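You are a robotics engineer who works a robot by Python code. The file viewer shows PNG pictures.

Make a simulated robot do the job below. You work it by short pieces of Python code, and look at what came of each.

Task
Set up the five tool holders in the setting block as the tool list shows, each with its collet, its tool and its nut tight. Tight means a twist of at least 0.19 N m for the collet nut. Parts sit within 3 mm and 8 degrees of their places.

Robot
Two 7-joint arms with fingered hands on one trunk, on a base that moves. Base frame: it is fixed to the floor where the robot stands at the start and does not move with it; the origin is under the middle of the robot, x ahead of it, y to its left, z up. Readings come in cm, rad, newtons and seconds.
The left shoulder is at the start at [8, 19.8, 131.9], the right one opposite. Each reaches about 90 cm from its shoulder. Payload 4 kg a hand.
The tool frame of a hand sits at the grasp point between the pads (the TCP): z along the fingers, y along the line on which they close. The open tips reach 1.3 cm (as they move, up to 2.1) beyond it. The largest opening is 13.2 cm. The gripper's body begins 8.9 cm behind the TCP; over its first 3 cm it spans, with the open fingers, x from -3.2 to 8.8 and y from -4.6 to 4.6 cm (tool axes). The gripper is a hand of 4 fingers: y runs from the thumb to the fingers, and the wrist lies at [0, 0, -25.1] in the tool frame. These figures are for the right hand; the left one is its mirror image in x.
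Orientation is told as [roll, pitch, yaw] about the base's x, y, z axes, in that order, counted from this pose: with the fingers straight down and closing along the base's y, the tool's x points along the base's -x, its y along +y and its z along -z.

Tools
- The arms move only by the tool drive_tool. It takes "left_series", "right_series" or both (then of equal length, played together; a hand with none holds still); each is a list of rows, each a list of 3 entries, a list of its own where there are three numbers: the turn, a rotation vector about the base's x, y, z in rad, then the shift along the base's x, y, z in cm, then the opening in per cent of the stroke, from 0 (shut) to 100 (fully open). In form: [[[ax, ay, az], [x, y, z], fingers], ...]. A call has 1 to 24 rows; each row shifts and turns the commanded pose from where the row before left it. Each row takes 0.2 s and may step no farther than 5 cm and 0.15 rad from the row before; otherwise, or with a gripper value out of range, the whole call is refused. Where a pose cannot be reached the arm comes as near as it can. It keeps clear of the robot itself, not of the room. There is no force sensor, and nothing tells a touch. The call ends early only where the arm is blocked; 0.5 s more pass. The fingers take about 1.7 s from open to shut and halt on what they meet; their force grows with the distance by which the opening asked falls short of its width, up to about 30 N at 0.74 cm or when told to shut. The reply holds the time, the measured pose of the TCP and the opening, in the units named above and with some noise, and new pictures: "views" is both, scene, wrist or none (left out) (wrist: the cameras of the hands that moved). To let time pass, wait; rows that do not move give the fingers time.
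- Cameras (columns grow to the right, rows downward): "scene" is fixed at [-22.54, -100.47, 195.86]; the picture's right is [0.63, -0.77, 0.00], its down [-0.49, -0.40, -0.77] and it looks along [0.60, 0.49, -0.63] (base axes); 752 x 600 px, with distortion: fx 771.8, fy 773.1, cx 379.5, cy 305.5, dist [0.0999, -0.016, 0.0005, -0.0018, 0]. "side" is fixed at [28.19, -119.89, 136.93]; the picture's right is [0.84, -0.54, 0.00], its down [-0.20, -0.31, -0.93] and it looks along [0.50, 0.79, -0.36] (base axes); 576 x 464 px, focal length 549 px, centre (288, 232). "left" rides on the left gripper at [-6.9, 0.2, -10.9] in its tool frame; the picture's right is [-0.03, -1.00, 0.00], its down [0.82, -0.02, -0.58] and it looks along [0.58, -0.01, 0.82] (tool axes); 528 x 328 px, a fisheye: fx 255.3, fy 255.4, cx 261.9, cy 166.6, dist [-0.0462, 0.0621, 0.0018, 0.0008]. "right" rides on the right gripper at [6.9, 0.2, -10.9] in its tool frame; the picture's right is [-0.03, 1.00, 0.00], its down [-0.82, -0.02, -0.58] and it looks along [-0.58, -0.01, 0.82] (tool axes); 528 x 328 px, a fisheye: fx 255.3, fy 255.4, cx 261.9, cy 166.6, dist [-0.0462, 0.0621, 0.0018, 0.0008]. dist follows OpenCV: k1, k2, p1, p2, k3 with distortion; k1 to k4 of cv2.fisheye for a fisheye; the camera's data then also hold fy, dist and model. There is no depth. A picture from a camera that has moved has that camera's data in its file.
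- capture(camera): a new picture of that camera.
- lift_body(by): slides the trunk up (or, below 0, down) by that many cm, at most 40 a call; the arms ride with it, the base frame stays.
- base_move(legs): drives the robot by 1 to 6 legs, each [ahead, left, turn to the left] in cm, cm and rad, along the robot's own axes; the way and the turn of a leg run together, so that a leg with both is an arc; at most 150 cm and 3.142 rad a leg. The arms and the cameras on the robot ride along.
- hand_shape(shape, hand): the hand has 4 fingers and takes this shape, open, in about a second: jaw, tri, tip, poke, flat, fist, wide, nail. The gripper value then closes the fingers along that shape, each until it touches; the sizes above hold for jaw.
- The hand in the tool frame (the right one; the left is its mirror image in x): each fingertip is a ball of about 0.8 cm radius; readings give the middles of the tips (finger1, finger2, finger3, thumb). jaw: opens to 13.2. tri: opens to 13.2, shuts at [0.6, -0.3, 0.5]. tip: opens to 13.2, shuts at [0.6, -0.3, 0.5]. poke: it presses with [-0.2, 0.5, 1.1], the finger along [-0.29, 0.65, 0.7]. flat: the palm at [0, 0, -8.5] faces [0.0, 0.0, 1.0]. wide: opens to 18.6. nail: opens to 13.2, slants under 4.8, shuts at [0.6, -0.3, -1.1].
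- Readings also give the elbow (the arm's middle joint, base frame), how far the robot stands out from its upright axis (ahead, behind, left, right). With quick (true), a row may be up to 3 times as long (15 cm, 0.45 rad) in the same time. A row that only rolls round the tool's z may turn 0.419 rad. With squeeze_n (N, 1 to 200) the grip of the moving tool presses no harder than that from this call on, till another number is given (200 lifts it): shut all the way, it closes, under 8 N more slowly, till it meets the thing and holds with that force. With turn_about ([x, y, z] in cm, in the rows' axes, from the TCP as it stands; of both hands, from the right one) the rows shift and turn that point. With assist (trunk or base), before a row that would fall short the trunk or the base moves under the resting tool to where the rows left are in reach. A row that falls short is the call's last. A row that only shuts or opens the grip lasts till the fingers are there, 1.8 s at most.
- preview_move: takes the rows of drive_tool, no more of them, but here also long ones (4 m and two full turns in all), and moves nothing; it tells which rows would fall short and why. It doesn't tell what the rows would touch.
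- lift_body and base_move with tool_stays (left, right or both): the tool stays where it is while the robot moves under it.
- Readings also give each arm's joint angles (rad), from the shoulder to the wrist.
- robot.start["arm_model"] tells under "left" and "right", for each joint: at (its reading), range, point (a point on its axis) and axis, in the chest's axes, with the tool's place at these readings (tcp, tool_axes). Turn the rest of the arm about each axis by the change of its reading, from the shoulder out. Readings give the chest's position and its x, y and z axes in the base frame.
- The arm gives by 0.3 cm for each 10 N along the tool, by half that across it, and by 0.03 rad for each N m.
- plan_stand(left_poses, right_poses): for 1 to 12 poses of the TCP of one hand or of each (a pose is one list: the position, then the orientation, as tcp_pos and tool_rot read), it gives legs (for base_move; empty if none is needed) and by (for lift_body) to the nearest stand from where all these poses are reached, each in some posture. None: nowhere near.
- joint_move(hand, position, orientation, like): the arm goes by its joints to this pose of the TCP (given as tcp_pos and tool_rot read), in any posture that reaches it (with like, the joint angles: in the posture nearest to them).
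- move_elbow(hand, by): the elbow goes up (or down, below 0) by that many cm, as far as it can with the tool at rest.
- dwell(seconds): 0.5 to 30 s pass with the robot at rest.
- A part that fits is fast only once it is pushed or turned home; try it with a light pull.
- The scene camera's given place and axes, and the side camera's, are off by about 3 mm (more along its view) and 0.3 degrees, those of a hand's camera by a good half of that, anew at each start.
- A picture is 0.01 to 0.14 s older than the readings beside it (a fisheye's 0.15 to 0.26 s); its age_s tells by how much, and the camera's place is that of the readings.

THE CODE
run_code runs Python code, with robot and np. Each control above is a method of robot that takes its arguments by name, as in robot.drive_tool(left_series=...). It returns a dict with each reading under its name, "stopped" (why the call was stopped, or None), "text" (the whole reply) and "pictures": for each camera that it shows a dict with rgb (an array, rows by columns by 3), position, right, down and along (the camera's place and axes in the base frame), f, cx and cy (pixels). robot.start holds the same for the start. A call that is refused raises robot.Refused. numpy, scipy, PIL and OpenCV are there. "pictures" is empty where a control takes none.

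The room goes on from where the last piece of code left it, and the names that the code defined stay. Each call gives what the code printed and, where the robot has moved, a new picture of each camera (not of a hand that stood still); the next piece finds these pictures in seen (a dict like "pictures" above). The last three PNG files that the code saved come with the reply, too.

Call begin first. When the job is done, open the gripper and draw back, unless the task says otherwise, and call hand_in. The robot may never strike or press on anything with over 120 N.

Request:
begin()

```text
The code runs in /workdir/runs/start0.
time_s: 0.0
left_tcp_pos: [45.82, -2.26, 98.69]
left_tool_rot: [0.001, 0.001, 0.0]
left_grip_width: 13.19
left_shape: jaw
left_fingertips: [[-1.82, 7.4, 0.52], [1.81, 7.41, 0.45], [1.7, -7.37, 0.53], [-1.73, -7.47, 0.54]]
left_joint angles: [-0.527, -0.122, 1.34, 0.841, 1.855, 2.85, -2.33]
left_elbow: [20.95, 11.94, 112.67]
right_tcp_pos: [39.27, -35.58, 98.61]
right_tool_rot: [0.0, 0.001, 0.0]
right_grip_width: 13.2
right_shape: jaw
right_fingertips: [[1.8, 7.38, 0.48], [-1.77, 7.44, 0.55], [-1.75, -7.37, 0.54], [1.75, -7.4, 0.45]]
right_joint angles: [0.469, -0.637, 1.662, 1.037, 1.847, 2.861, -0.194]
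right_elbow: [13.56, -22.7, 112.69]
trunk travel left (down, up): [-72.8, 11.2]
robot x, y, heading: [0.21, 0.14, 0.003]
stands out: [55.3, 27.5, 28.9, 43.9]
chest position: [0.24, -0.12, 131.77]
chest axes: [[1.0, 0.0, -0.0017], [0.0, 1.0, 0.0009], [0.0017, -0.0009, 1.0]]
at 0 s; pictures: scene, right, left, side
```

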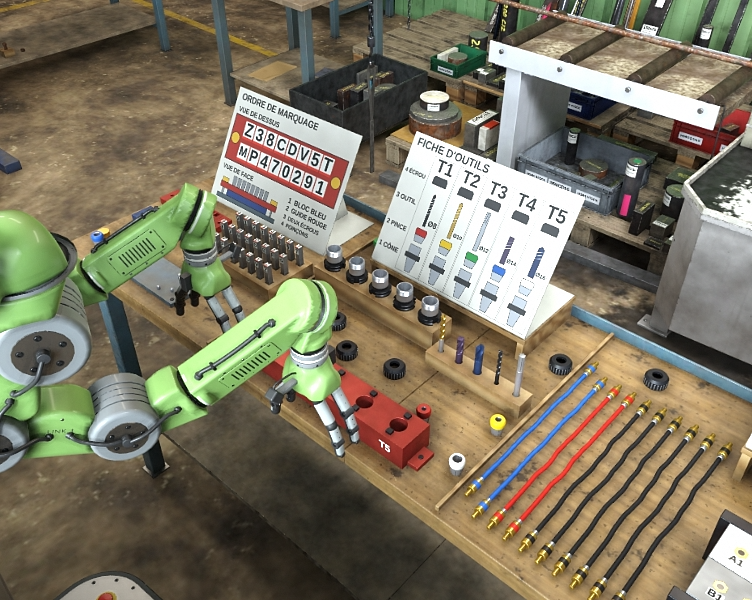

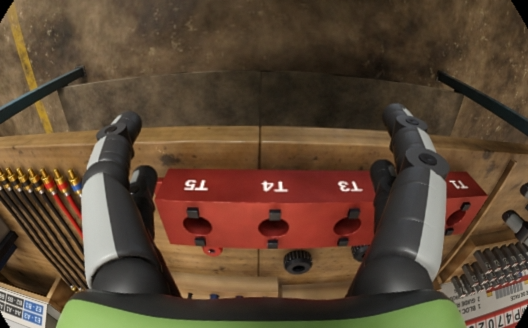

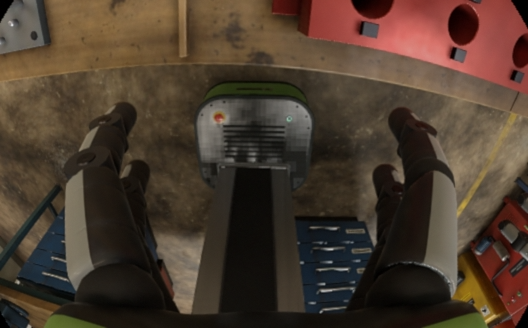

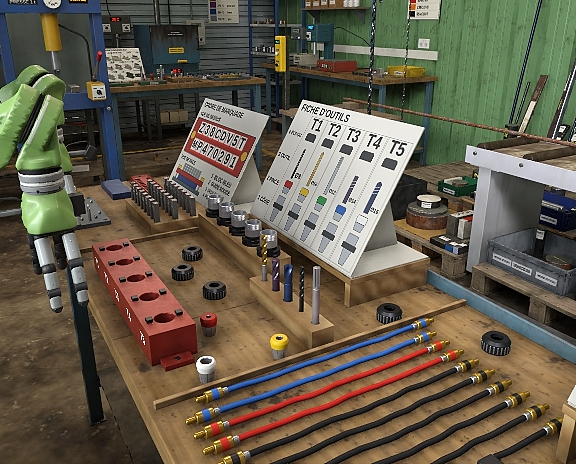

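```python
from PIL import Image
import cv2, json
print(robot.start.keys())
P=robot.start['pictures']
for k,v in P.items():
    print(k,{a:(b if a!='rgb' else b.shape) for a,b in v.items()})
print(robot.start['arm_model'])
def crop(img,box,s,name):
    im=Image.fromarray(img).crop(box); im=im.resize((int(im.width*s),int(im.height*s)),Image.LANCZOS); im.save(name)
crop(P['scene']['rgb'],(360,120,600,350),4.5,'a.png')
crop(P['scene']['rgb'],(280,220,690,500),3,'b.png')
crop(P['side']['rgb'],(80,90,530,400),3,'c.png')
```

```text
dict_keys(['stopped', 'text', 'time_s', 'left_tcp_pos', 'left_tool_rot', 'left_grip_width', 'left_shape', 'left_fingertips', 'left_joint angles', 'left_elbow', 'right_tcp_pos', 'right_tool_rot', 'right_grip_width', 'right_shape', 'right_fingertips', 'right_joint angles', 'right_elbow', 'trunk travel left (down, up)', 'robot x, y, heading', 'stands out', 'chest position', 'chest axes', 'pictures', 'arm_model'])
scene {'position': array([ -22.54, -100.47,  195.86]), 'right': array([ 0.633 , -0.7741,  0.    ]), 'down': array([-0.4906, -0.4012, -0.7735]), 'along': array([ 0.5988,  0.4897, -0.6338]), 'f': 771.8, 'cx': 379.5, 'cy': 305.5, 'fy': 773.1, 'dist': array([ 0.0999, -0.016 ,  0.0005, -0.0018,  0.    ]), 'model': 'radial', 'age_s': 0.041, 'rgb': (600, 752, 3)}
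right {'position': array([ 32.37, -35.4 , 109.52]), 'right': array([0.0247, 0.9997, 0.0011]), 'down': array([ 0.8165, -0.0207,  0.577 ]), 'along': array([ 0.5769, -0.0134, -0.8168]), 'f': 255.3, 'cx': 261.9, 'cy': 166.6, 'fy': 255.4, 'dist': array([-0.0462,  0.0621,  0.0018,  0.0008]), 'model': 'fisheye', 'age_s': 0.231, 'rgb': (328, 528, 3)}
left {'position': array([ 52.82,  -2.15, 109.61]), 'right': array([ 0.0254, -0.9997, -0.0011]), 'down': array([-0.8162, -0.0214,  0.5774]), 'along': array([-0.5772, -0.0138, -0.8164]), 'f': 255.3, 'cx': 261.9, 'cy': 166.6, 'fy': 255.4, 'dist': array([-0.0462,  0.0621,  0.0018,  0.0008]), 'model': 'fisheye', 'age_s': 0.191, 'rgb': (328, 528, 3)}
side {'position': array([  28.19, -119.89,  136.93]), 'right': array([ 0.8446, -0.5354,  0.    ]), 'down': array([-0.1951, -0.3078, -0.9312]), 'along': array([ 0.4986,  0.7865, -0.3644]), 'f': 549.0, 'cx': 288.0, 'cy': 232.0, 'age_s': 0.082, 'rgb': (464, 576, 3)}
{'left': {'at': [-0.52691, -0.12235, 1.34041, 0.84073, 1.85494, 2.851, -2.33019], 'range': [[-1.8675, 1.8675], [-1.15192, 2.16421], [-0.45379, 1.65806], [0.03491, 2.56563], [-2.86234, 2.86234], [-2.86234, 2.86234], [-3.00197, 3.00197]], 'point': [[7.76, 19.88, 10.01], [7.78, 19.87, 0.01], [6.03, 20.88, -16.66], [20.74, 12.33, -19.05], [29.65, 7.15, -17.64], [45.47, -2.06, -7.87], [45.49, -2.07, -14.87]], 'axis': [[-0.0017, 0.0009, 1.0], [-0.5029, -0.8644, -0.0001], [-0.5029, -0.8644, -0.0001], [-0.5029, -0.8644, -0.0001], [-0.7627, 0.4438, -0.4705], [-0.5975, 0.6284, 0.4981], [-0.0025, 0.0009, 1.0]], 'slides': [False, False, False, False, False, False, False], 'tcp': [45.54, -2.08, -33.01], 'tool_axes': [[-1.0, 0.0, -0.0025], [0.0, 1.0, -0.0009], [0.0025, -0.0009, -1.0]]}, 'right': {'at': [0.47002, -0.63739, 1.66103, 1.03742, 1.84726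, 2.86007, -0.19391], 'range': [[-1.8675, 1.8675], [-1.15192, 2.16421], [-0.45379, 1.65806], [0.03491, 2.56563], [-2.86234, 2.86234], [-2.86234, 2.86234], [-3.00197, 3.00197]], 'point': [[7.76, -19.63, 10.05], [7.78, -19.64, 0.04], [-1.11, -15.12, -13.47], [13.36, -22.47, -19.1], [22.55, -27.14, -17.66], [38.85, -35.42, -7.86], [38.87, -35.43, -14.86]], 'axis': [[0.0017, -0.0009, -1.0], [-0.453, -0.8915, 0.0], [-0.453, -0.8915, 0.0], [-0.453, -0.8915, 0.0], [0.7858, -0.3992, 0.4725], [0.8509, -0.1673, -0.4979], [0.0025, -0.0009, -1.0]], 'slides': [False, False, False, False, False, False, False], 'tcp': [38.91, -35.45, -33.0], 'tool_axes': [[-1.0, 0.0, -0.0025], [0.0, 1.0, -0.0009], [0.0025, -0.0009, -1.0]]}}
at 0 s; pictures: a.png, b.png, c.png
```

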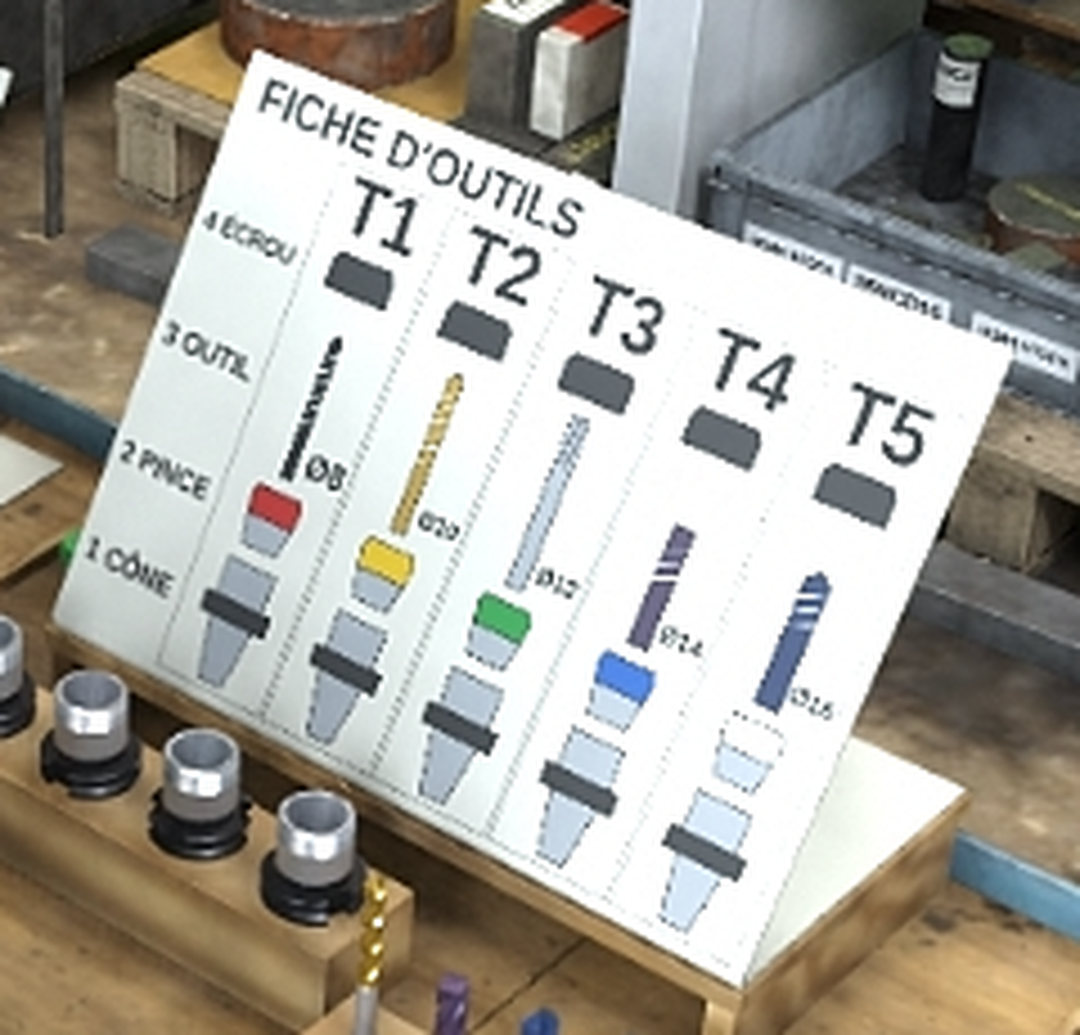

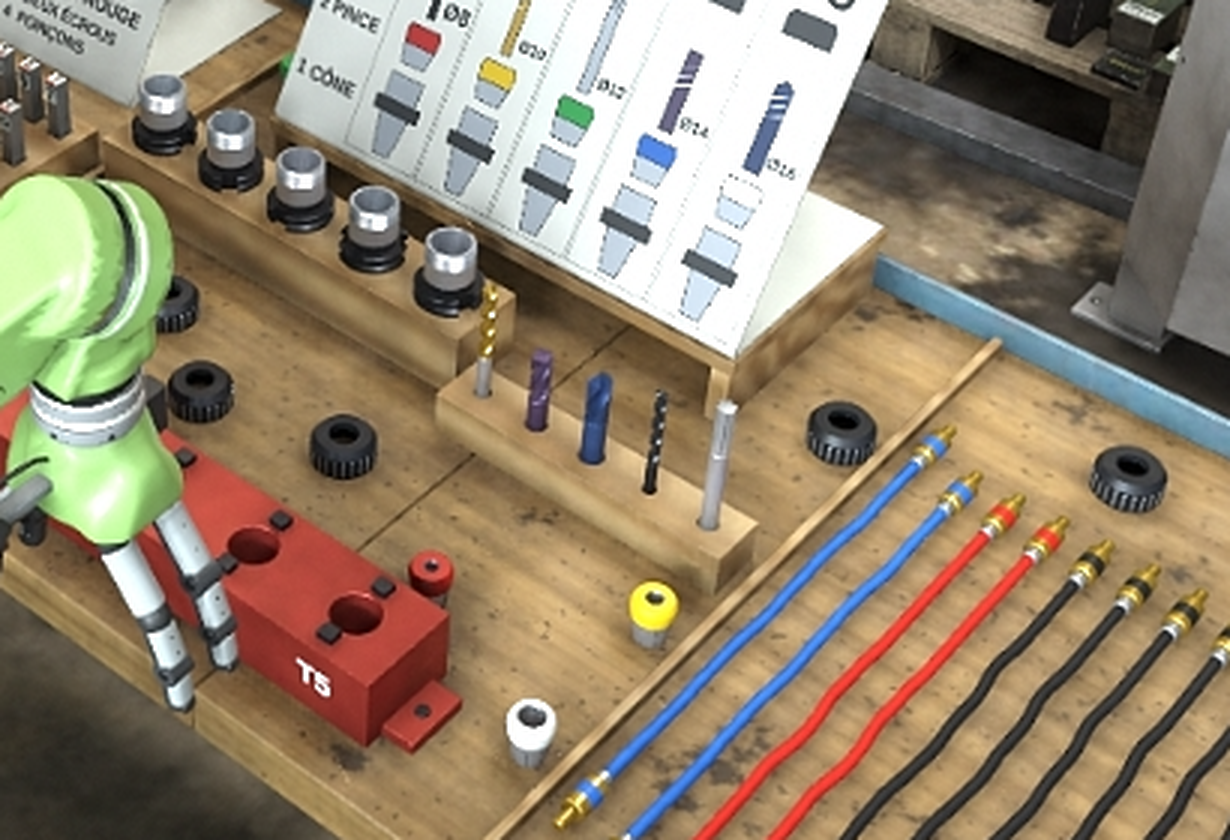

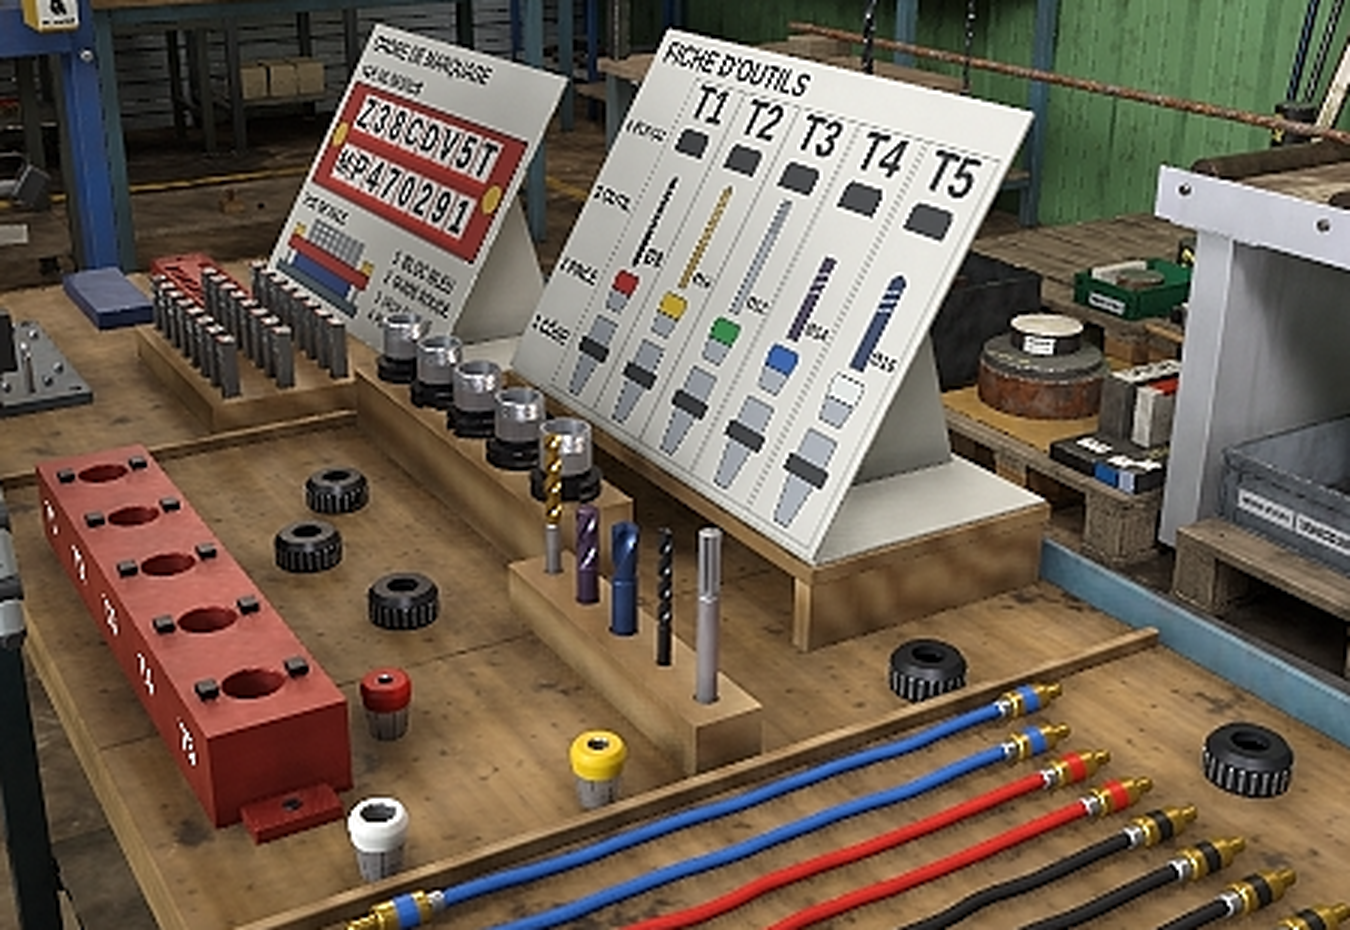

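```python
from scipy.spatial.transform import Rotation as Rot
np.set_printoptions(precision=2,suppress=True,linewidth=160)
def Kof(c): return np.array([[c['f'],0,c['cx']],[0,c.get('fy',c['f']),c['cy']],[0,0,1.]])
def Rof(c): return np.array([c['right'],c['down'],c['along']])
def ray(c,uv):
    p=np.array(uv,float).reshape(-1,1,2)
    m=c.get('model')
    if m=='fisheye': n=cv2.fisheye.undistortPoints(p,Kof(c),np.array(c['dist'],float))
    elif m=='radial': n=cv2.undistortPoints(p,Kof(c),np.array(c['dist'],float))
    else: n=cv2.undistortPoints(p,Kof(c),np.zeros(5))
    n=n.reshape(-1,2); d=np.c_[n,np.ones(len(n))]@Rof(c)
    d/=np.linalg.norm(d,axis=1)[:,None]
    return d[0] if np.ndim(uv)==1 else d
def proj(c,X):
    X=np.array(X,float); q=(X.reshape(-1,3)-c['position'])@Rof(c).T
    m=c.get('model')
    if m=='fisheye':
        r=np.hypot(q[:,0],q[:,1]); th=np.arctan2(r,q[:,2]); k=c['dist']
        td=th*(1+k[0]*th**2+k[1]*th**4+k[2]*th**6+k[3]*th**8)
        u=np.c_[c['f']*td*q[:,0]/np.maximum(r,1e-9)+c['cx'],c['fy']*td*q[:,1]/np.maximum(r,1e-9)+c['cy']]
    else:
        u=cv2.projectPoints(q.reshape(-1,1,3),np.zeros(3),np.zeros(3),Kof(c),np.array(c.get('dist',np.zeros(5)),float))[0].reshape(-1,2)
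    return u[0] if X.ndim==1 else u
def onz(c,uv,z):
    d=ray(c,uv); o=np.array(c['position'])
    if d.ndim==1: return o+d*(z-o[2])/d[2]
    return o+d*((z-o[2])/d[:,2])[:,None]
def tri(*obs):
    A=np.zeros((3,3));b=np.zeros(3)
    for c,uv in obs:
        d=ray(c,uv);M=np.eye(3)-np.outer(d,d);A+=M;b+=M@c['position']
    X=np.linalg.solve(A,b)
    return X,[round(float(np.linalg.norm(proj(c,X)-uv)),1) for c,uv in obs]
S=P['scene'];D=P['side']
sb=lambda x,y:(280+x/3-0.33,220+y/3-0.33)
sc=lambda x,y:(80+x/3-0.33,90+y/3-0.33)
pts={'T5':((356,612),(253,682)),'T4':((254,545),(207,619)),'red':((431,567),(385,677)),'yellow':((654,597),(598,742)),'white':((531,711),(378,808)),
'h5':((451,241),(565,428)),'h4':((375,199),(519,396)),'h3':((302,160),(477,368)),'h2':((231,122),(438,343)),'h1':((162,86),(401,318)),
'nutA':((343,430),(403,584)),'nutB':((201,376),(308,532)),'nutD':((842,417),(928,651)),'nutE':((1131,463),(1249,739)),
'gold_top':((491,283),(552,433)),'gold_base':((483,395),(553,571)),'purple_top':((542,352),(587,508)),'purple_base':((537,427),(588,600)),'blue_top':((600,373),(624,522)),'blue_base':((592,458),(623,630)),'black_top':((662,390),(666,528)),'black_base':((649,490),(664,662)),'silver_top':((727,405),(709,533)),'silver_base':((708,525),(707,698)),
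'blockcorner_bot':((368,743),(218,826)),'blockcorner_top':((369,683),(205,731)),'blockcorner2_top':((447,614),(345,706))}
for k,(a,b) in pts.items(): print(k,*tri((S,sb(*a)),(D,sc(*b))))
crop(P['right']['rgb'],(0,0,528,328),2.5,'a.png')
crop(P['left']['rgb'],(0,0,528,328),2.5,'b.png')
```

```text
T5 [ 52.65 -43.5   91.55] [1.6, 1.8]
T4 [ 52.94 -35.27  91.59] [1.5, 1.6]
red [ 60.12 -43.69  89.54] [2.1, 2.4]
yellow [ 66.89 -55.72  89.42] [2.0, 2.4]
white [ 54.66 -54.97  89.42] [1.6, 1.9]
h5 [ 79.99 -30.26  96.16] [1.3, 1.3]
h4 [ 80.22 -23.46  96.31] [1.2, 1.2]
h3 [ 80.43 -16.67  96.36] [1.2, 1.1]
h2 [80.69 -9.74 96.34] [1.0, 0.9]
h1 [80.71 -2.99 96.54] [1.1, 1.0]
nutA [ 67.24 -30.99  88.18] [1.3, 1.3]
nutB [ 65.18 -20.06  88.17] [0.9, 0.9]
nutD [ 89.51 -56.37  88.45] [1.9, 2.2]
nutE [ 97.44 -73.04  88.57] [2.0, 2.5]
gold_top [ 75.22 -36.86  99.02] [1.4, 1.5]
gold_base [ 74.95 -37.04  89.53] [1.8, 1.9]
purple_top [ 75.07 -41.26  95.6 ] [1.4, 1.5]
purple_base [ 74.79 -41.6   89.45] [2.0, 2.1]
blue_top [ 74.88 -45.79  96.48] [1.4, 1.5]
blue_base [ 74.54 -46.11  89.52] [1.8, 2.0]
black_top [ 74.67 -50.43  97.92] [1.7, 1.9]
black_base [ 74.51 -50.54  89.44] [2.0, 2.2]
silver_top [ 74.37 -55.04  99.55] [1.5, 1.7]
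silver_base [ 74.35 -55.07  89.37] [2.1, 2.4]
blockcorner_bot [ 48.84 -47.47  86.15] [1.3, 1.5]
blockcorner_top [ 48.58 -47.65  91.99] [1.8, 2.1]
blockcorner2_top [ 56.24 -47.6   91.06] [1.1, 1.3]
at 0 s; pictures: a.png, b.png
```

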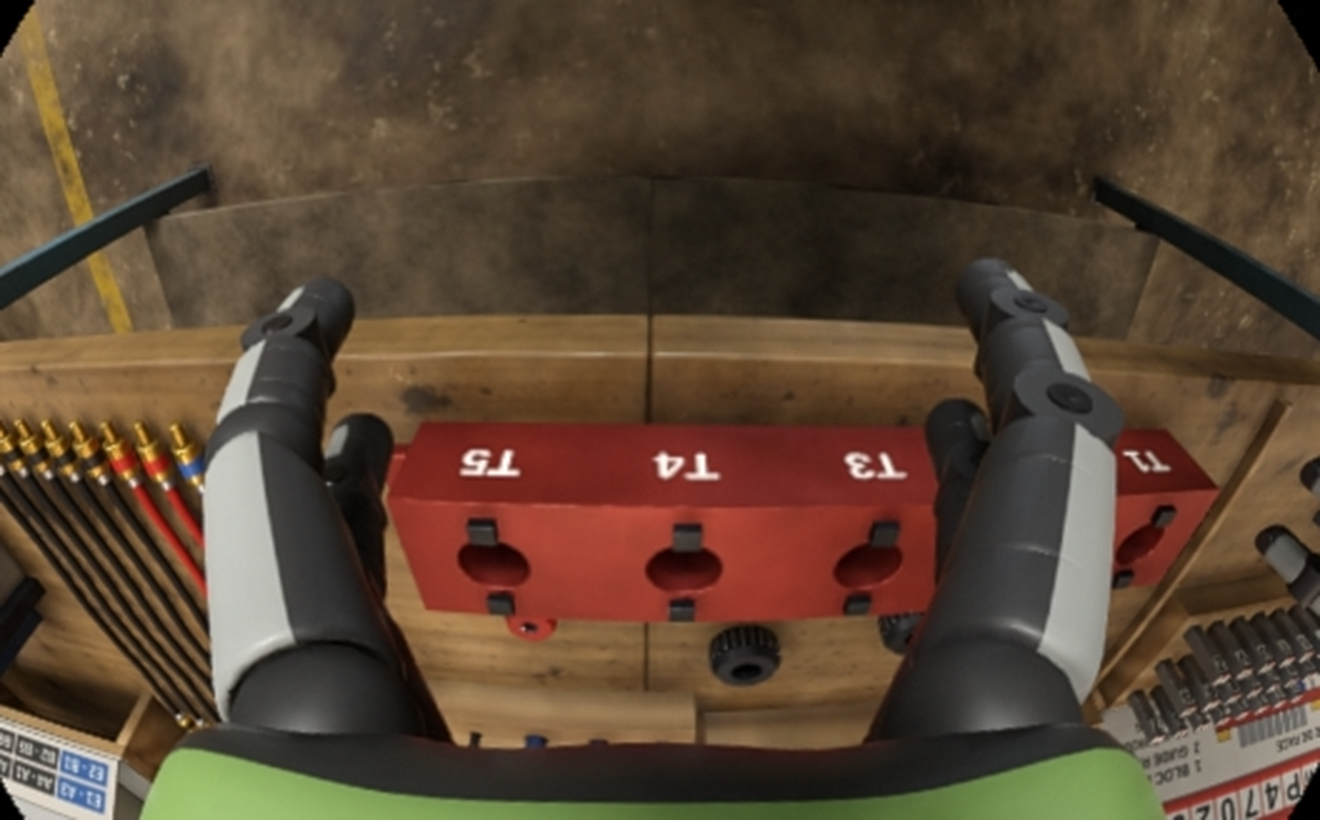

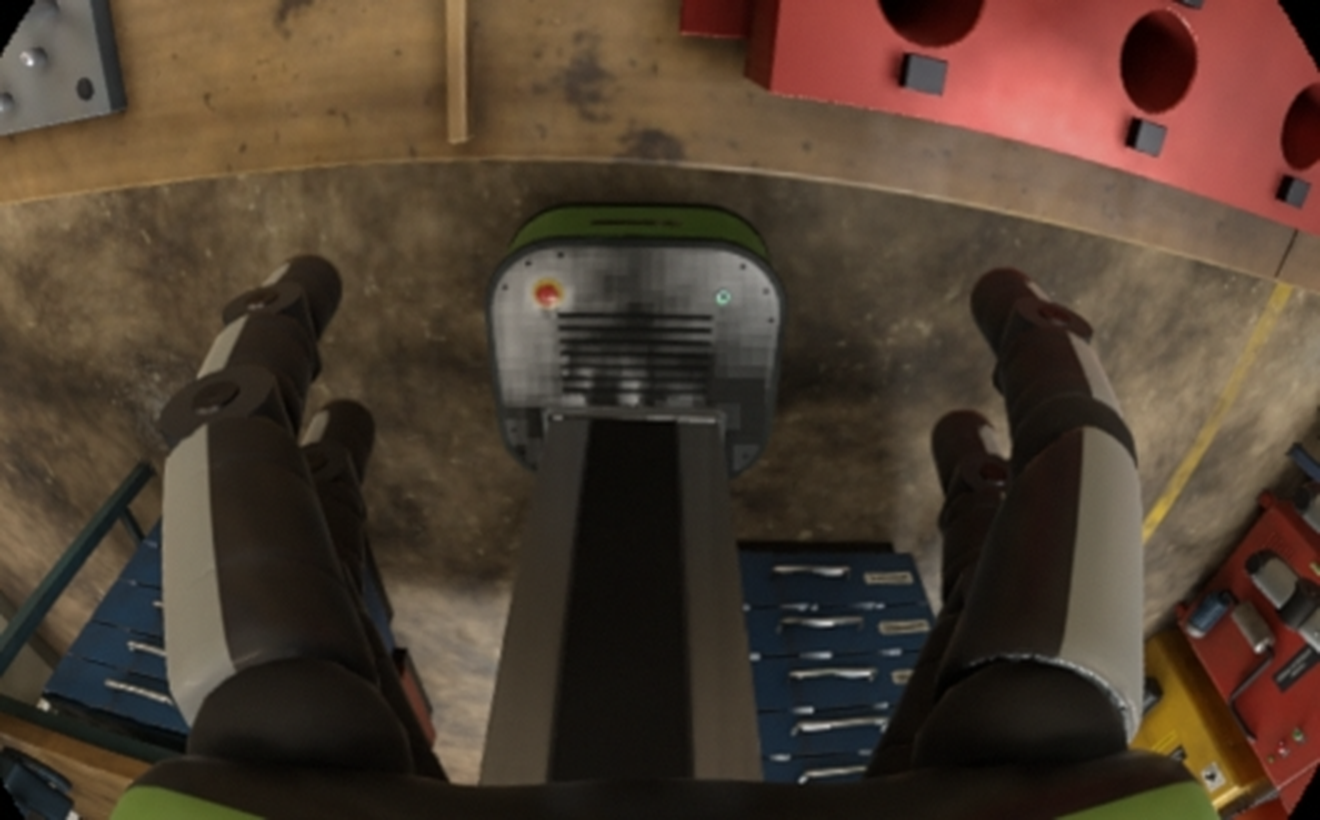

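```python
import time
R0=np.diag([-1.,1,-1])
def rpy2R(r): return Rot.from_euler('xyz',r).as_matrix()@R0
def R2rpy(R): return Rot.from_matrix(R@R0.T).as_euler('xyz')
ST=dict(robot.start)
def upd(r):
    ST.update({k:v for k,v in r.items() if k!='pictures'})
    if r.get('stopped'): print('STOPPED:',r['stopped'])
    return r
def pose(h): return np.array(ST[h+'_tcp_pos'],float),rpy2R(ST[h+'_tool_rot'])
def show(h=None):
    for hh in ([h] if h else ['left','right']):
        print(hh,ST[hh+'_tcp_pos'],ST[hh+'_tool_rot'],'w',ST[hh+'_grip_width'],'q',ST[hh+'_joint angles'],'elb',ST[hh+'_elbow'])
    print('t',ST['time_s'],'base',ST['robot x, y, heading'],'chest',ST['chest position'],'trunk',ST['trunk travel left (down, up)'])
r=upd(robot.lift_body(by=10)); print(r['text'])
for i in range(4):
    r=robot.capture(camera='right'); print(r.keys() if i==0 else '', r.get('right_tcp_pos'), r.get('right_tool_rot'), r['pictures']['right']['position'], r['pictures']['right']['along'])
print(r['text'])
print(robot.plan_stand(right_poses=[[53,-43.5,100,0,0,0],[53,-10,100,0,0,0],[80.7,-3,96,0,0,0],[80.7,-3,112,0,0,0],[74,-55,112,0,0,0],[54,-55,88,0,0,0],[53,-27,115,0,0,0]]))
```

```text
time_s: 1.7
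left_tcp_pos: [45.98, -2.22, 108.67]
left_tool_rot: [0.003, 0.003, 0.0]
left_grip_width: 13.19
left_shape: jaw
left_fingertips: [[-1.82, 7.4, 0.52], [1.81, 7.41, 0.45], [1.7, -7.37, 0.53], [-1.73, -7.47, 0.54]]
left_joint angles: [-0.525, -0.122, 1.356, 0.824, 1.85, 2.855, -2.335]
left_elbow: [20.83, 12.23, 122.84]
right_tcp_pos: [39.28, -35.57, 108.64]
right_tool_rot: [0.002, 0.001, 0.0]
right_grip_width: 13.2
right_shape: jaw
right_fingertips: [[1.8, 7.38, 0.48], [-1.77, 7.44, 0.55], [-1.75, -7.37, 0.54], [1.75, -7.4, 0.45]]
right_joint angles: [0.469, -0.642, 1.681, 1.023, 1.84, 2.869, -0.202]
right_elbow: [13.43, -22.57, 122.68]
trunk travel left (down, up): [-82.8, 1.2]
robot x, y, heading: [0.21, 0.14, 0.003]
stands out: [55.4, 27.5, 28.9, 43.9]
chest position: [0.21, -0.2, 141.56]
chest axes: [[1.0, 0.0, -0.0018], [0.0, 1.0, 0.0009], [0.0018, -0.0009, 1.0]]
dict_keys(['stopped', 'text', 'taken', 'pictures']) None None [ 32.52 -35.49 119.53] [ 0.58 -0.01 -0.82]
 None None [ 32.52 -35.49 119.53] [ 0.58 -0.01 -0.82]
 None None [ 32.52 -35.49 119.53] [ 0.58 -0.01 -0.82]
 None None [ 32.52 -35.49 119.53] [ 0.58 -0.01 -0.82]
taken
{'stopped': None, 'text': 'legs: None\nby: None', 'legs': None, 'by': None, 'pictures': {}}
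at 2 s; pictures: scene, right, left, side
```

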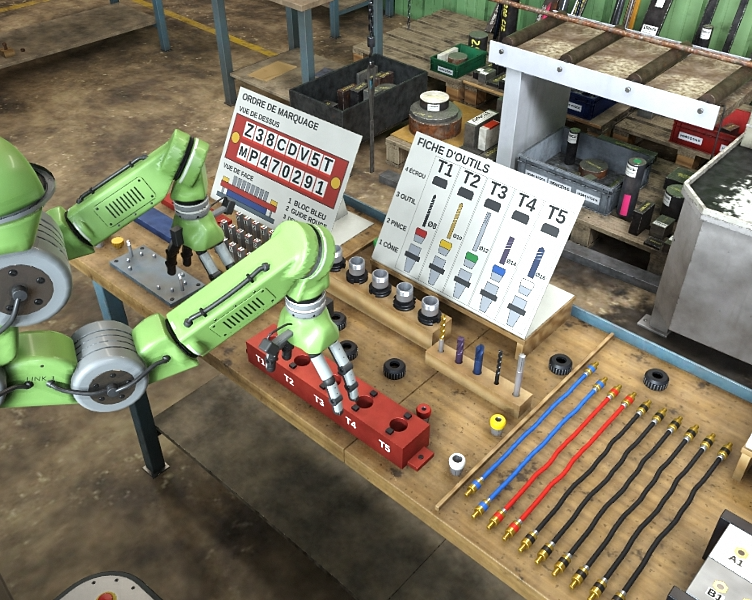

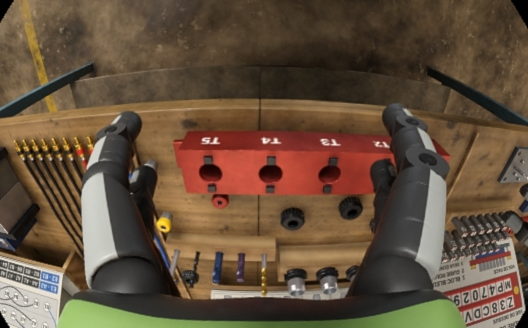

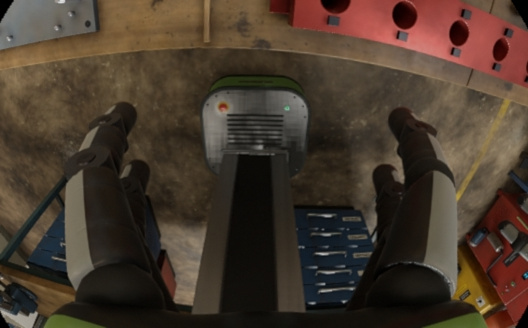

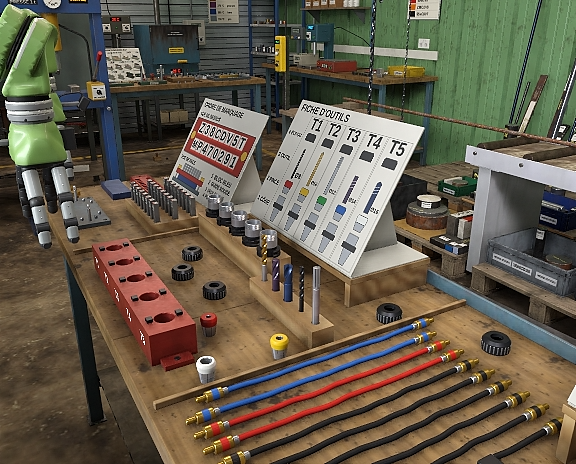

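```python
from scipy.optimize import least_squares
AM=robot.start['arm_model']
def rodr(a,t):
    a=np.array(a,float);a/=np.linalg.norm(a);Kx=np.array([[0,-a[2],a[1]],[a[2],0,-a[0]],[-a[1],a[0],0]]);return np.eye(3)+np.sin(t)*Kx+(1-np.cos(t))*Kx@Kx
def fk(h,q,allp=False):
    m=AM[h];R=np.eye(3);t=np.zeros(3);pts=[];axs=[]
    for i in range(7):
        p=np.array(m['point'][i]);pts.append(R@p+t);axs.append(R@np.array(m['axis'][i]))
        Ri=rodr(m['axis'][i],q[i]-m['at'][i]);t=t+R@(p-Ri@p);R=R@Ri
    p=R@np.array(m['tcp'])+t;Rt=R@np.array(m['tool_axes']).T
    return (p,Rt,np.array(pts),np.array(axs)) if allp else (p,Rt)
def ik(h,p,R,q0,iters=60,marg=0.0):
    lo,hi=np.array(AM[h]['range']).T;lo=lo+marg;hi=hi-marg;q=np.clip(np.array(q0,float),lo,hi)
    for it in range(iters):
        pp,RR,pts,axs=fk(h,q,True)
        e=np.r_[(p-pp)/30,Rot.from_matrix(R@RR.T).as_rotvec()]
        if np.linalg.norm(e)<1e-3: return q,True
        J=np.r_[np.cross(axs,pp-pts).T/30,axs.T]
        free=np.ones(7,bool)
        for k in range(3):
            Jf=J*free;dq=Jf.T@np.linalg.solve(Jf@Jf.T+1e-3*np.eye(6),e)
            bad=((q<=lo+1e-6)&(dq<0))|((q>=hi-1e-6)&(dq>0))
            if not (bad&free).any():break
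            free&=~bad
        s=np.abs(dq).max();dq*=min(1,0.3/max(s,1e-9));q=np.clip(q+dq,lo,hi)
    return q,False
print(fk('right',ST['right_joint angles'])[0]+ST['chest position'])
# reach map: radial distance from shoulder (dir +x) vs TCP height relative to chest
q0=np.array(ST['right_joint angles'])
for dz in range(-70,-14,5):
    s=''
    for rad in range(15,72,3):
        ok=False
        for qq in [q0,[0,0.8,1.2,0.5,1.5,2.3,0],[0,1.2,0.3,0.3,1.0,2,0]]:
            q,ok=ik('right',np.array([7.78+rad,-19.64,dz]),R0,qq)
            if ok:break
        s+=('%2d '%rad) if ok else ' . '
    print(dz,s)
```

```text
[ 39.13 -35.59 108.88]
-70 15 18 21 24 27 30 33 36 39 42 45  .  .  .  .  .  .  .  . 
-65 15 18 21 24 27 30 33 36 39 42 45 48  .  .  .  .  .  .  . 
-60 15 18 21 24 27 30 33 36 39 42 45 48 51 54  .  .  .  .  . 
-55 15 18 21 24 27 30 33 36 39 42 45 48 51 54 57  .  .  .  . 
-50 15 18 21 24 27 30 33 36 39 42 45 48 51 54 57  .  .  .  . 
-45 15 18 21 24 27 30 33 36 39 42 45 48 51 54 57 60  .  .  . 
-40 15 18 21 24 27 30 33 36 39 42 45 48 51 54 57 60  .  .  . 
-35  .  .  . 24 27 30 33 36 39 42 45 48 51 54 57 60 63  .  . 
-30  .  .  .  .  .  .  .  .  . 42 45 48 51 54 57 60 63  .  . 
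-25  .  .  .  .  .  .  .  .  .  .  . 48 51 54 57 60 63  .  . 
-20  .  .  .  .  .  .  .  .  .  .  . 48 51 54 57 60 63  .  . 
-15  .  .  .  .  .  .  .  .  .  .  .  .  .  . 57 60 63  .  .
at 2 s; pictures: none, as the robot has not moved
```

```python
sa=lambda x,y:(360+x/4.5-0.39,120+y/4.5-0.39)
for k,(a,b) in {'sign_tl':(sa(253,50),sc(668,30)),'sign_tr':(sa(1012,350),sc(1033,112)),'sign_br':(sa(743,985),sc(815,562)),'sign_bl':(sa(53,622),sc(513,368)),'plat_back_r':(sa(968,790),sc(1045,503)),'sign2_tr':((362,137),sc(568,77)),'sign2_tl':((241,87),sc(378,25))}.items(): print(k,*tri((S,a),(D,b)))
print('green',onz(S,sa(70,548),89))
c0=P['right'];c1=seen['right']
print('shelf',tri((c0,(261,71.5)),(c1,(261,67))))
print('shelf corner', tri((c0,(58,88)),(c1,(73,82)),(S,(160,441))))
print('leg foot',onz(S,(153,472),0))
print('table edge',onz(S,(345,452),86), onz(S,(520,575),86))
for p in [[97.4,-73,88,0,0,0],[89.5,-56.4,88,0,0,0],[80.7,-3,96,0,0,0],[92,0,88,0,0,0]]:
    print(p,robot.plan_stand(right_poses=[p])['text'].replace('\n',' '),'|',robot.plan_stand(left_poses=[p])['text'].replace('\n',' '))
crop(seen['scene']['rgb'],(0,300,450,600),2.5,'a.png')
```

```text
sign_tl [102.47  -8.73 118.38] [1.3, 1.2]
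sign_tr [100.48 -50.38 118.57] [1.9, 2.1]
sign_br [ 86.11 -49.63  92.44] [2.0, 2.2]
sign_bl [88.06 -7.91 92.24] [1.7, 1.6]
plat_back_r [104.67 -50.68  92.46] [1.2, 1.3]
sign2_tr [101.68   5.96 112.59] [1.9, 1.6]
sign2_tl [102.55  47.49 112.41] [0.9, 0.7]
green [96.74 -1.56 89.  ]
shelf (array([ 63.2 , -36.59, -16.12]), [0.2, 0.2])
shelf corner (array([ 26.11, -32.11, 115.1 ]), [5099.4, 573.1, 90.6])
leg foot [53.92 53.75  0.  ]
table edge [ 44.82 -37.3   86.  ] [ 43.9  -74.49  86.  ]
[97.4, -73, 88, 0, 0, 0] legs: [[22.5, -67.5, 0.0], [0.0, 0.0, 1.047]] by: -30.0 | legs: [[22.5, -67.5, 0.0], [0.0, 0.0, -1.047]] by: -30.0
[89.5, -56.4, 88, 0, 0, 0] legs: [[22.5, -37.5, 0.0], [0.0, 0.0, 0.524]] by: -20.0 | legs: [[22.5, -37.5, 0.0], [0.0, 0.0, -1.047]] by: -20.0
[80.7, -3, 96, 0, 0, 0] legs: [[22.5, 15.0, 0.0]] by: -10.0 | legs: [[22.5, -15.0, 0.0]] by: -10.0
[92, 0, 88, 0, 0, 0] legs: [[22.5, 7.5, 0.0], [0.0, 0.0, 0.524]] by: -30.0 | legs: [[22.5, -7.5, 0.0], [0.0, 0.0, -0.524]] by: -30.0
at 2 s; pictures: scene, side, a.png
```

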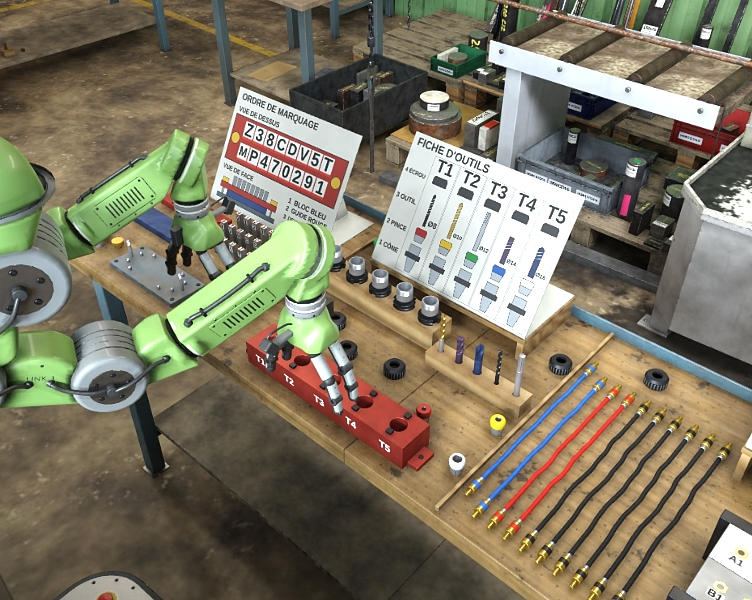

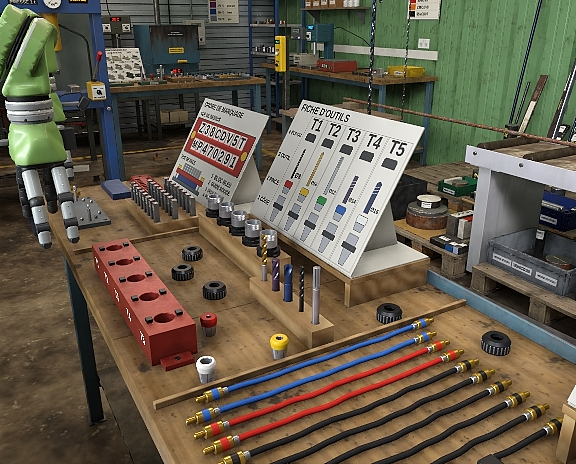

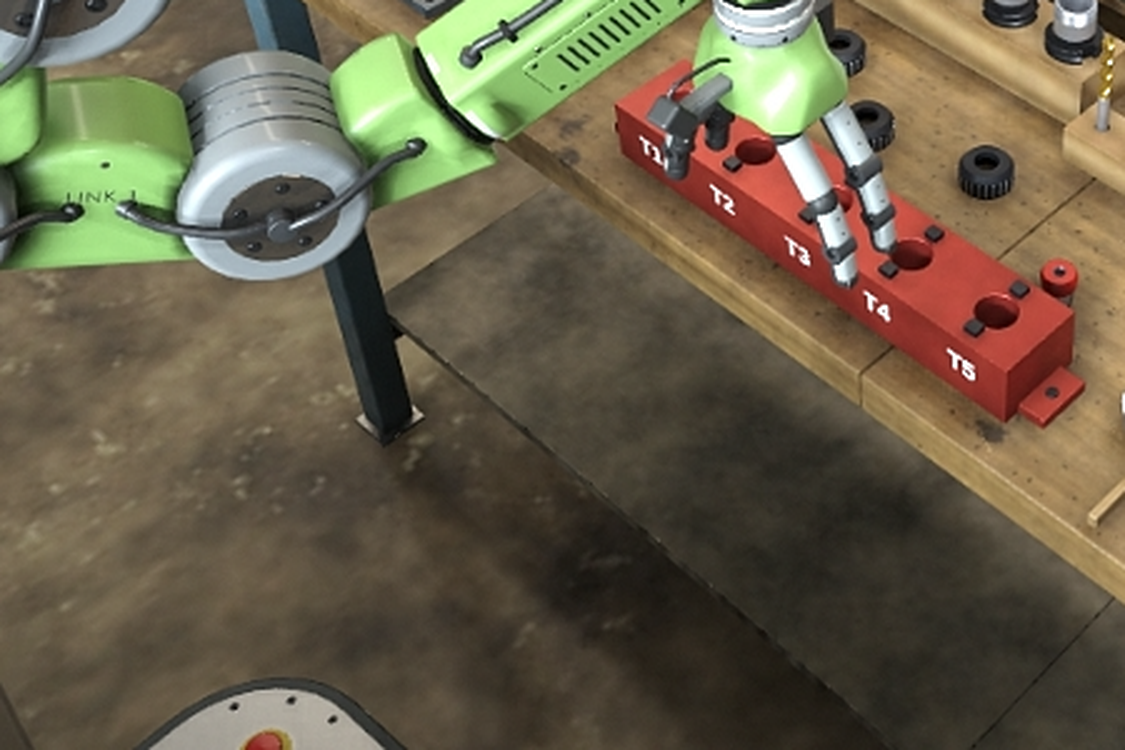

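```python
GR={'left':100,'right':100}
def rows_to(p0,Ra,p1,Rb,g,step=3.0,astep=0.13,g1=None):
    dp=np.array(p1,float)-p0;rv=Rot.from_matrix(Rb@Ra.T).as_rotvec()
    n=max(1,int(np.ceil(max(np.linalg.norm(dp)/step,np.linalg.norm(rv)/astep))))
    return [[(rv/n).tolist(),(dp/n).tolist(),float(g)] for i in range(n)]
def play(h,rows,views='none',**kw):
    r=None
    for i in range(0,len(rows),24):
        r=upd(robot.drive_tool(**{h+'_series':rows[i:i+24]},views=views,**kw))
        if r['stopped']: break
    return r
def goto(h,p=None,rpy=None,R=None,step=3.0,astep=0.13,check=True,**kw):
    p0,Ra=pose(h);p1=p0 if p is None else np.array(p,float)
    Rb=R if R is not None else (Ra if rpy is None else rpy2R(rpy))
    rows=rows_to(p0,Ra,p1,Rb,GR[h],step,astep)
    if check:
        dp=p1-p0;rv=Rot.from_matrix(Rb@Ra.T).as_rotvec();n=min(len(rows),24)
        pv=robot.preview_move(**{h+'_series':[[(rv/n).tolist(),(dp/n).tolist(),float(GR[h])]]*n})
        global LASTPV;LASTPV=pv
        if not pv_ok(pv): raise RuntimeError('preview: '+pv['text'])
    r=play(h,rows,**kw)
    e=pose(h)[0]-p1
    if np.linalg.norm(e)>0.3: print('goto err',e)
    return r
def rel(h,d=(0,0,0),rv=(0,0,0),step=2.0,astep=0.13,**kw):
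    d=np.array(d,float);rv=np.array(rv,float)
    n=max(1,int(np.ceil(max(np.linalg.norm(d)/step,np.linalg.norm(rv)/astep)-1e-9)))
    return play(h,[[(rv/n).tolist(),(d/n).tolist(),float(GR[h])]]*n,**kw)
def grip(h,g,**kw):
    GR[h]=g;return play(h,[[[0,0,0],[0,0,0],float(g)]],**kw)
def cap(c): return robot.capture(camera=c)['pictures'][c]
pv=robot.preview_move(left_series=[[[0,0,np.pi/8],[0,0,0],100]]*8);print(pv)
pv=robot.preview_move(left_series=[[[0,0,0],[5,0,0],100]]*8);print(pv)
```

```text
{'stopped': None, 'text': 'every row is in reach\nleft fingertips at the last pose, as now bent (base frame): [[44.0, -9.6, 108.2], [47.6, -9.6, 108.2], [47.6, 5.2, 108.2], [44.0, 5.2, 108.2]]', 'every row is in reach': '', 'left fingertips at the last pose, as now bent (base frame)': [[44.0, -9.6, 108.2], [47.6, -9.6, 108.2], [47.6, 5.2, 108.2], [44.0, 5.2, 108.2]], 'pictures': {}}
{'stopped': None, 'text': 'left hand would fall short: row 5, 6, 7, 8 (row 5: the arm is stretched; short by 2.4 cm and 0.0 rad; no clear posture reaches the last pose from here; it does with the base 30.0 cm ahead and 0.0 to the left; with assist the robot looks for a place from which the rows are in reach)\nleft fingertips at the last pose, as now bent (base frame): [[87.6, 5.2, 108.2], [84.0, 5.2, 108.2], [84.0, -9.6, 108.2], [87.6, -9.6, 108.2]]', 'left hand would fall short': 'row 5, 6, 7, 8 (row 5: the arm is stretched; short by 2.4 cm and 0.0 rad; no clear posture reaches the last pose from here; it does with the base 30.0 cm ahead and 0.0 to the left; with assist the robot looks for a place from which the rows are in reach)', 'left fingertips at the last pose, as now bent (base frame)': [[87.6, 5.2, 108.2], [84.0, 5.2, 108.2], [84.0, -9.6, 108.2], [87.6, -9.6, 108.2]], 'pictures': {}}
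at 2 s; pictures: scene, side
```

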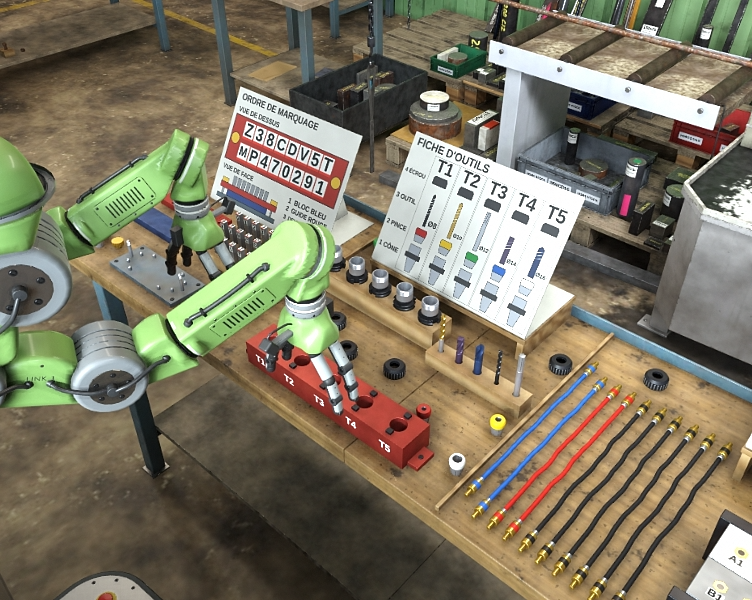

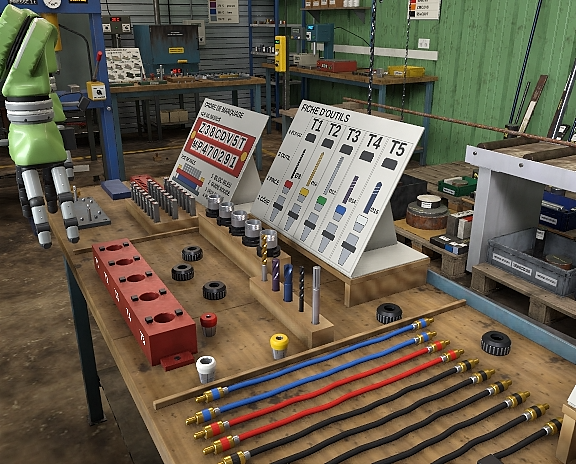

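```python
def pv_ok(pv): return 'every row is in reach' in pv['text']
def Rtilt(yaw,pitch=0.,az=0.):
    # hand yawed by yaw, then fingers tilted by pitch toward azimuth az
    return Rot.from_rotvec(pitch*np.array([np.sin(az),-np.cos(az),0])).as_matrix()@rpy2R([0,0,yaw])
def sv(c,name,s=2.5,box=None,flip=False):
    img=c['rgb'];box=box or (0,0,img.shape[1],img.shape[0])
    crop(img,box,s,name)
rel('left',rv=(0,0,np.pi),astep=0.4)
goto('left',[72,0,114],R=Rtilt(np.pi,0.45))
show()
L1=cap('left');sv(L1,'a.png')
```

```text
goto err [ 0.07 -0.05  0.3 ]
left [72.07, -0.05, 114.3] [-0.003, 0.439, -3.141] w 13.19 q [-0.36, 0.637, 0.654, 0.693, 2.374, 1.906, 1.288] elb [33.3, 10.04, 128.31]
right [39.3, -35.59, 108.65] [0.002, 0.001, 0.0] w 13.2 q [0.471, -0.63, 1.611, 1.075, 1.862, 2.845, -0.182] elb [13.81, -22.42, 123.05]
t 6.7 base [0.21, 0.14, 0.003] chest [0.45, -0.07, 142.82] trunk [-82.9, 1.1]
at 7 s; pictures: scene, left, side, a.png
```

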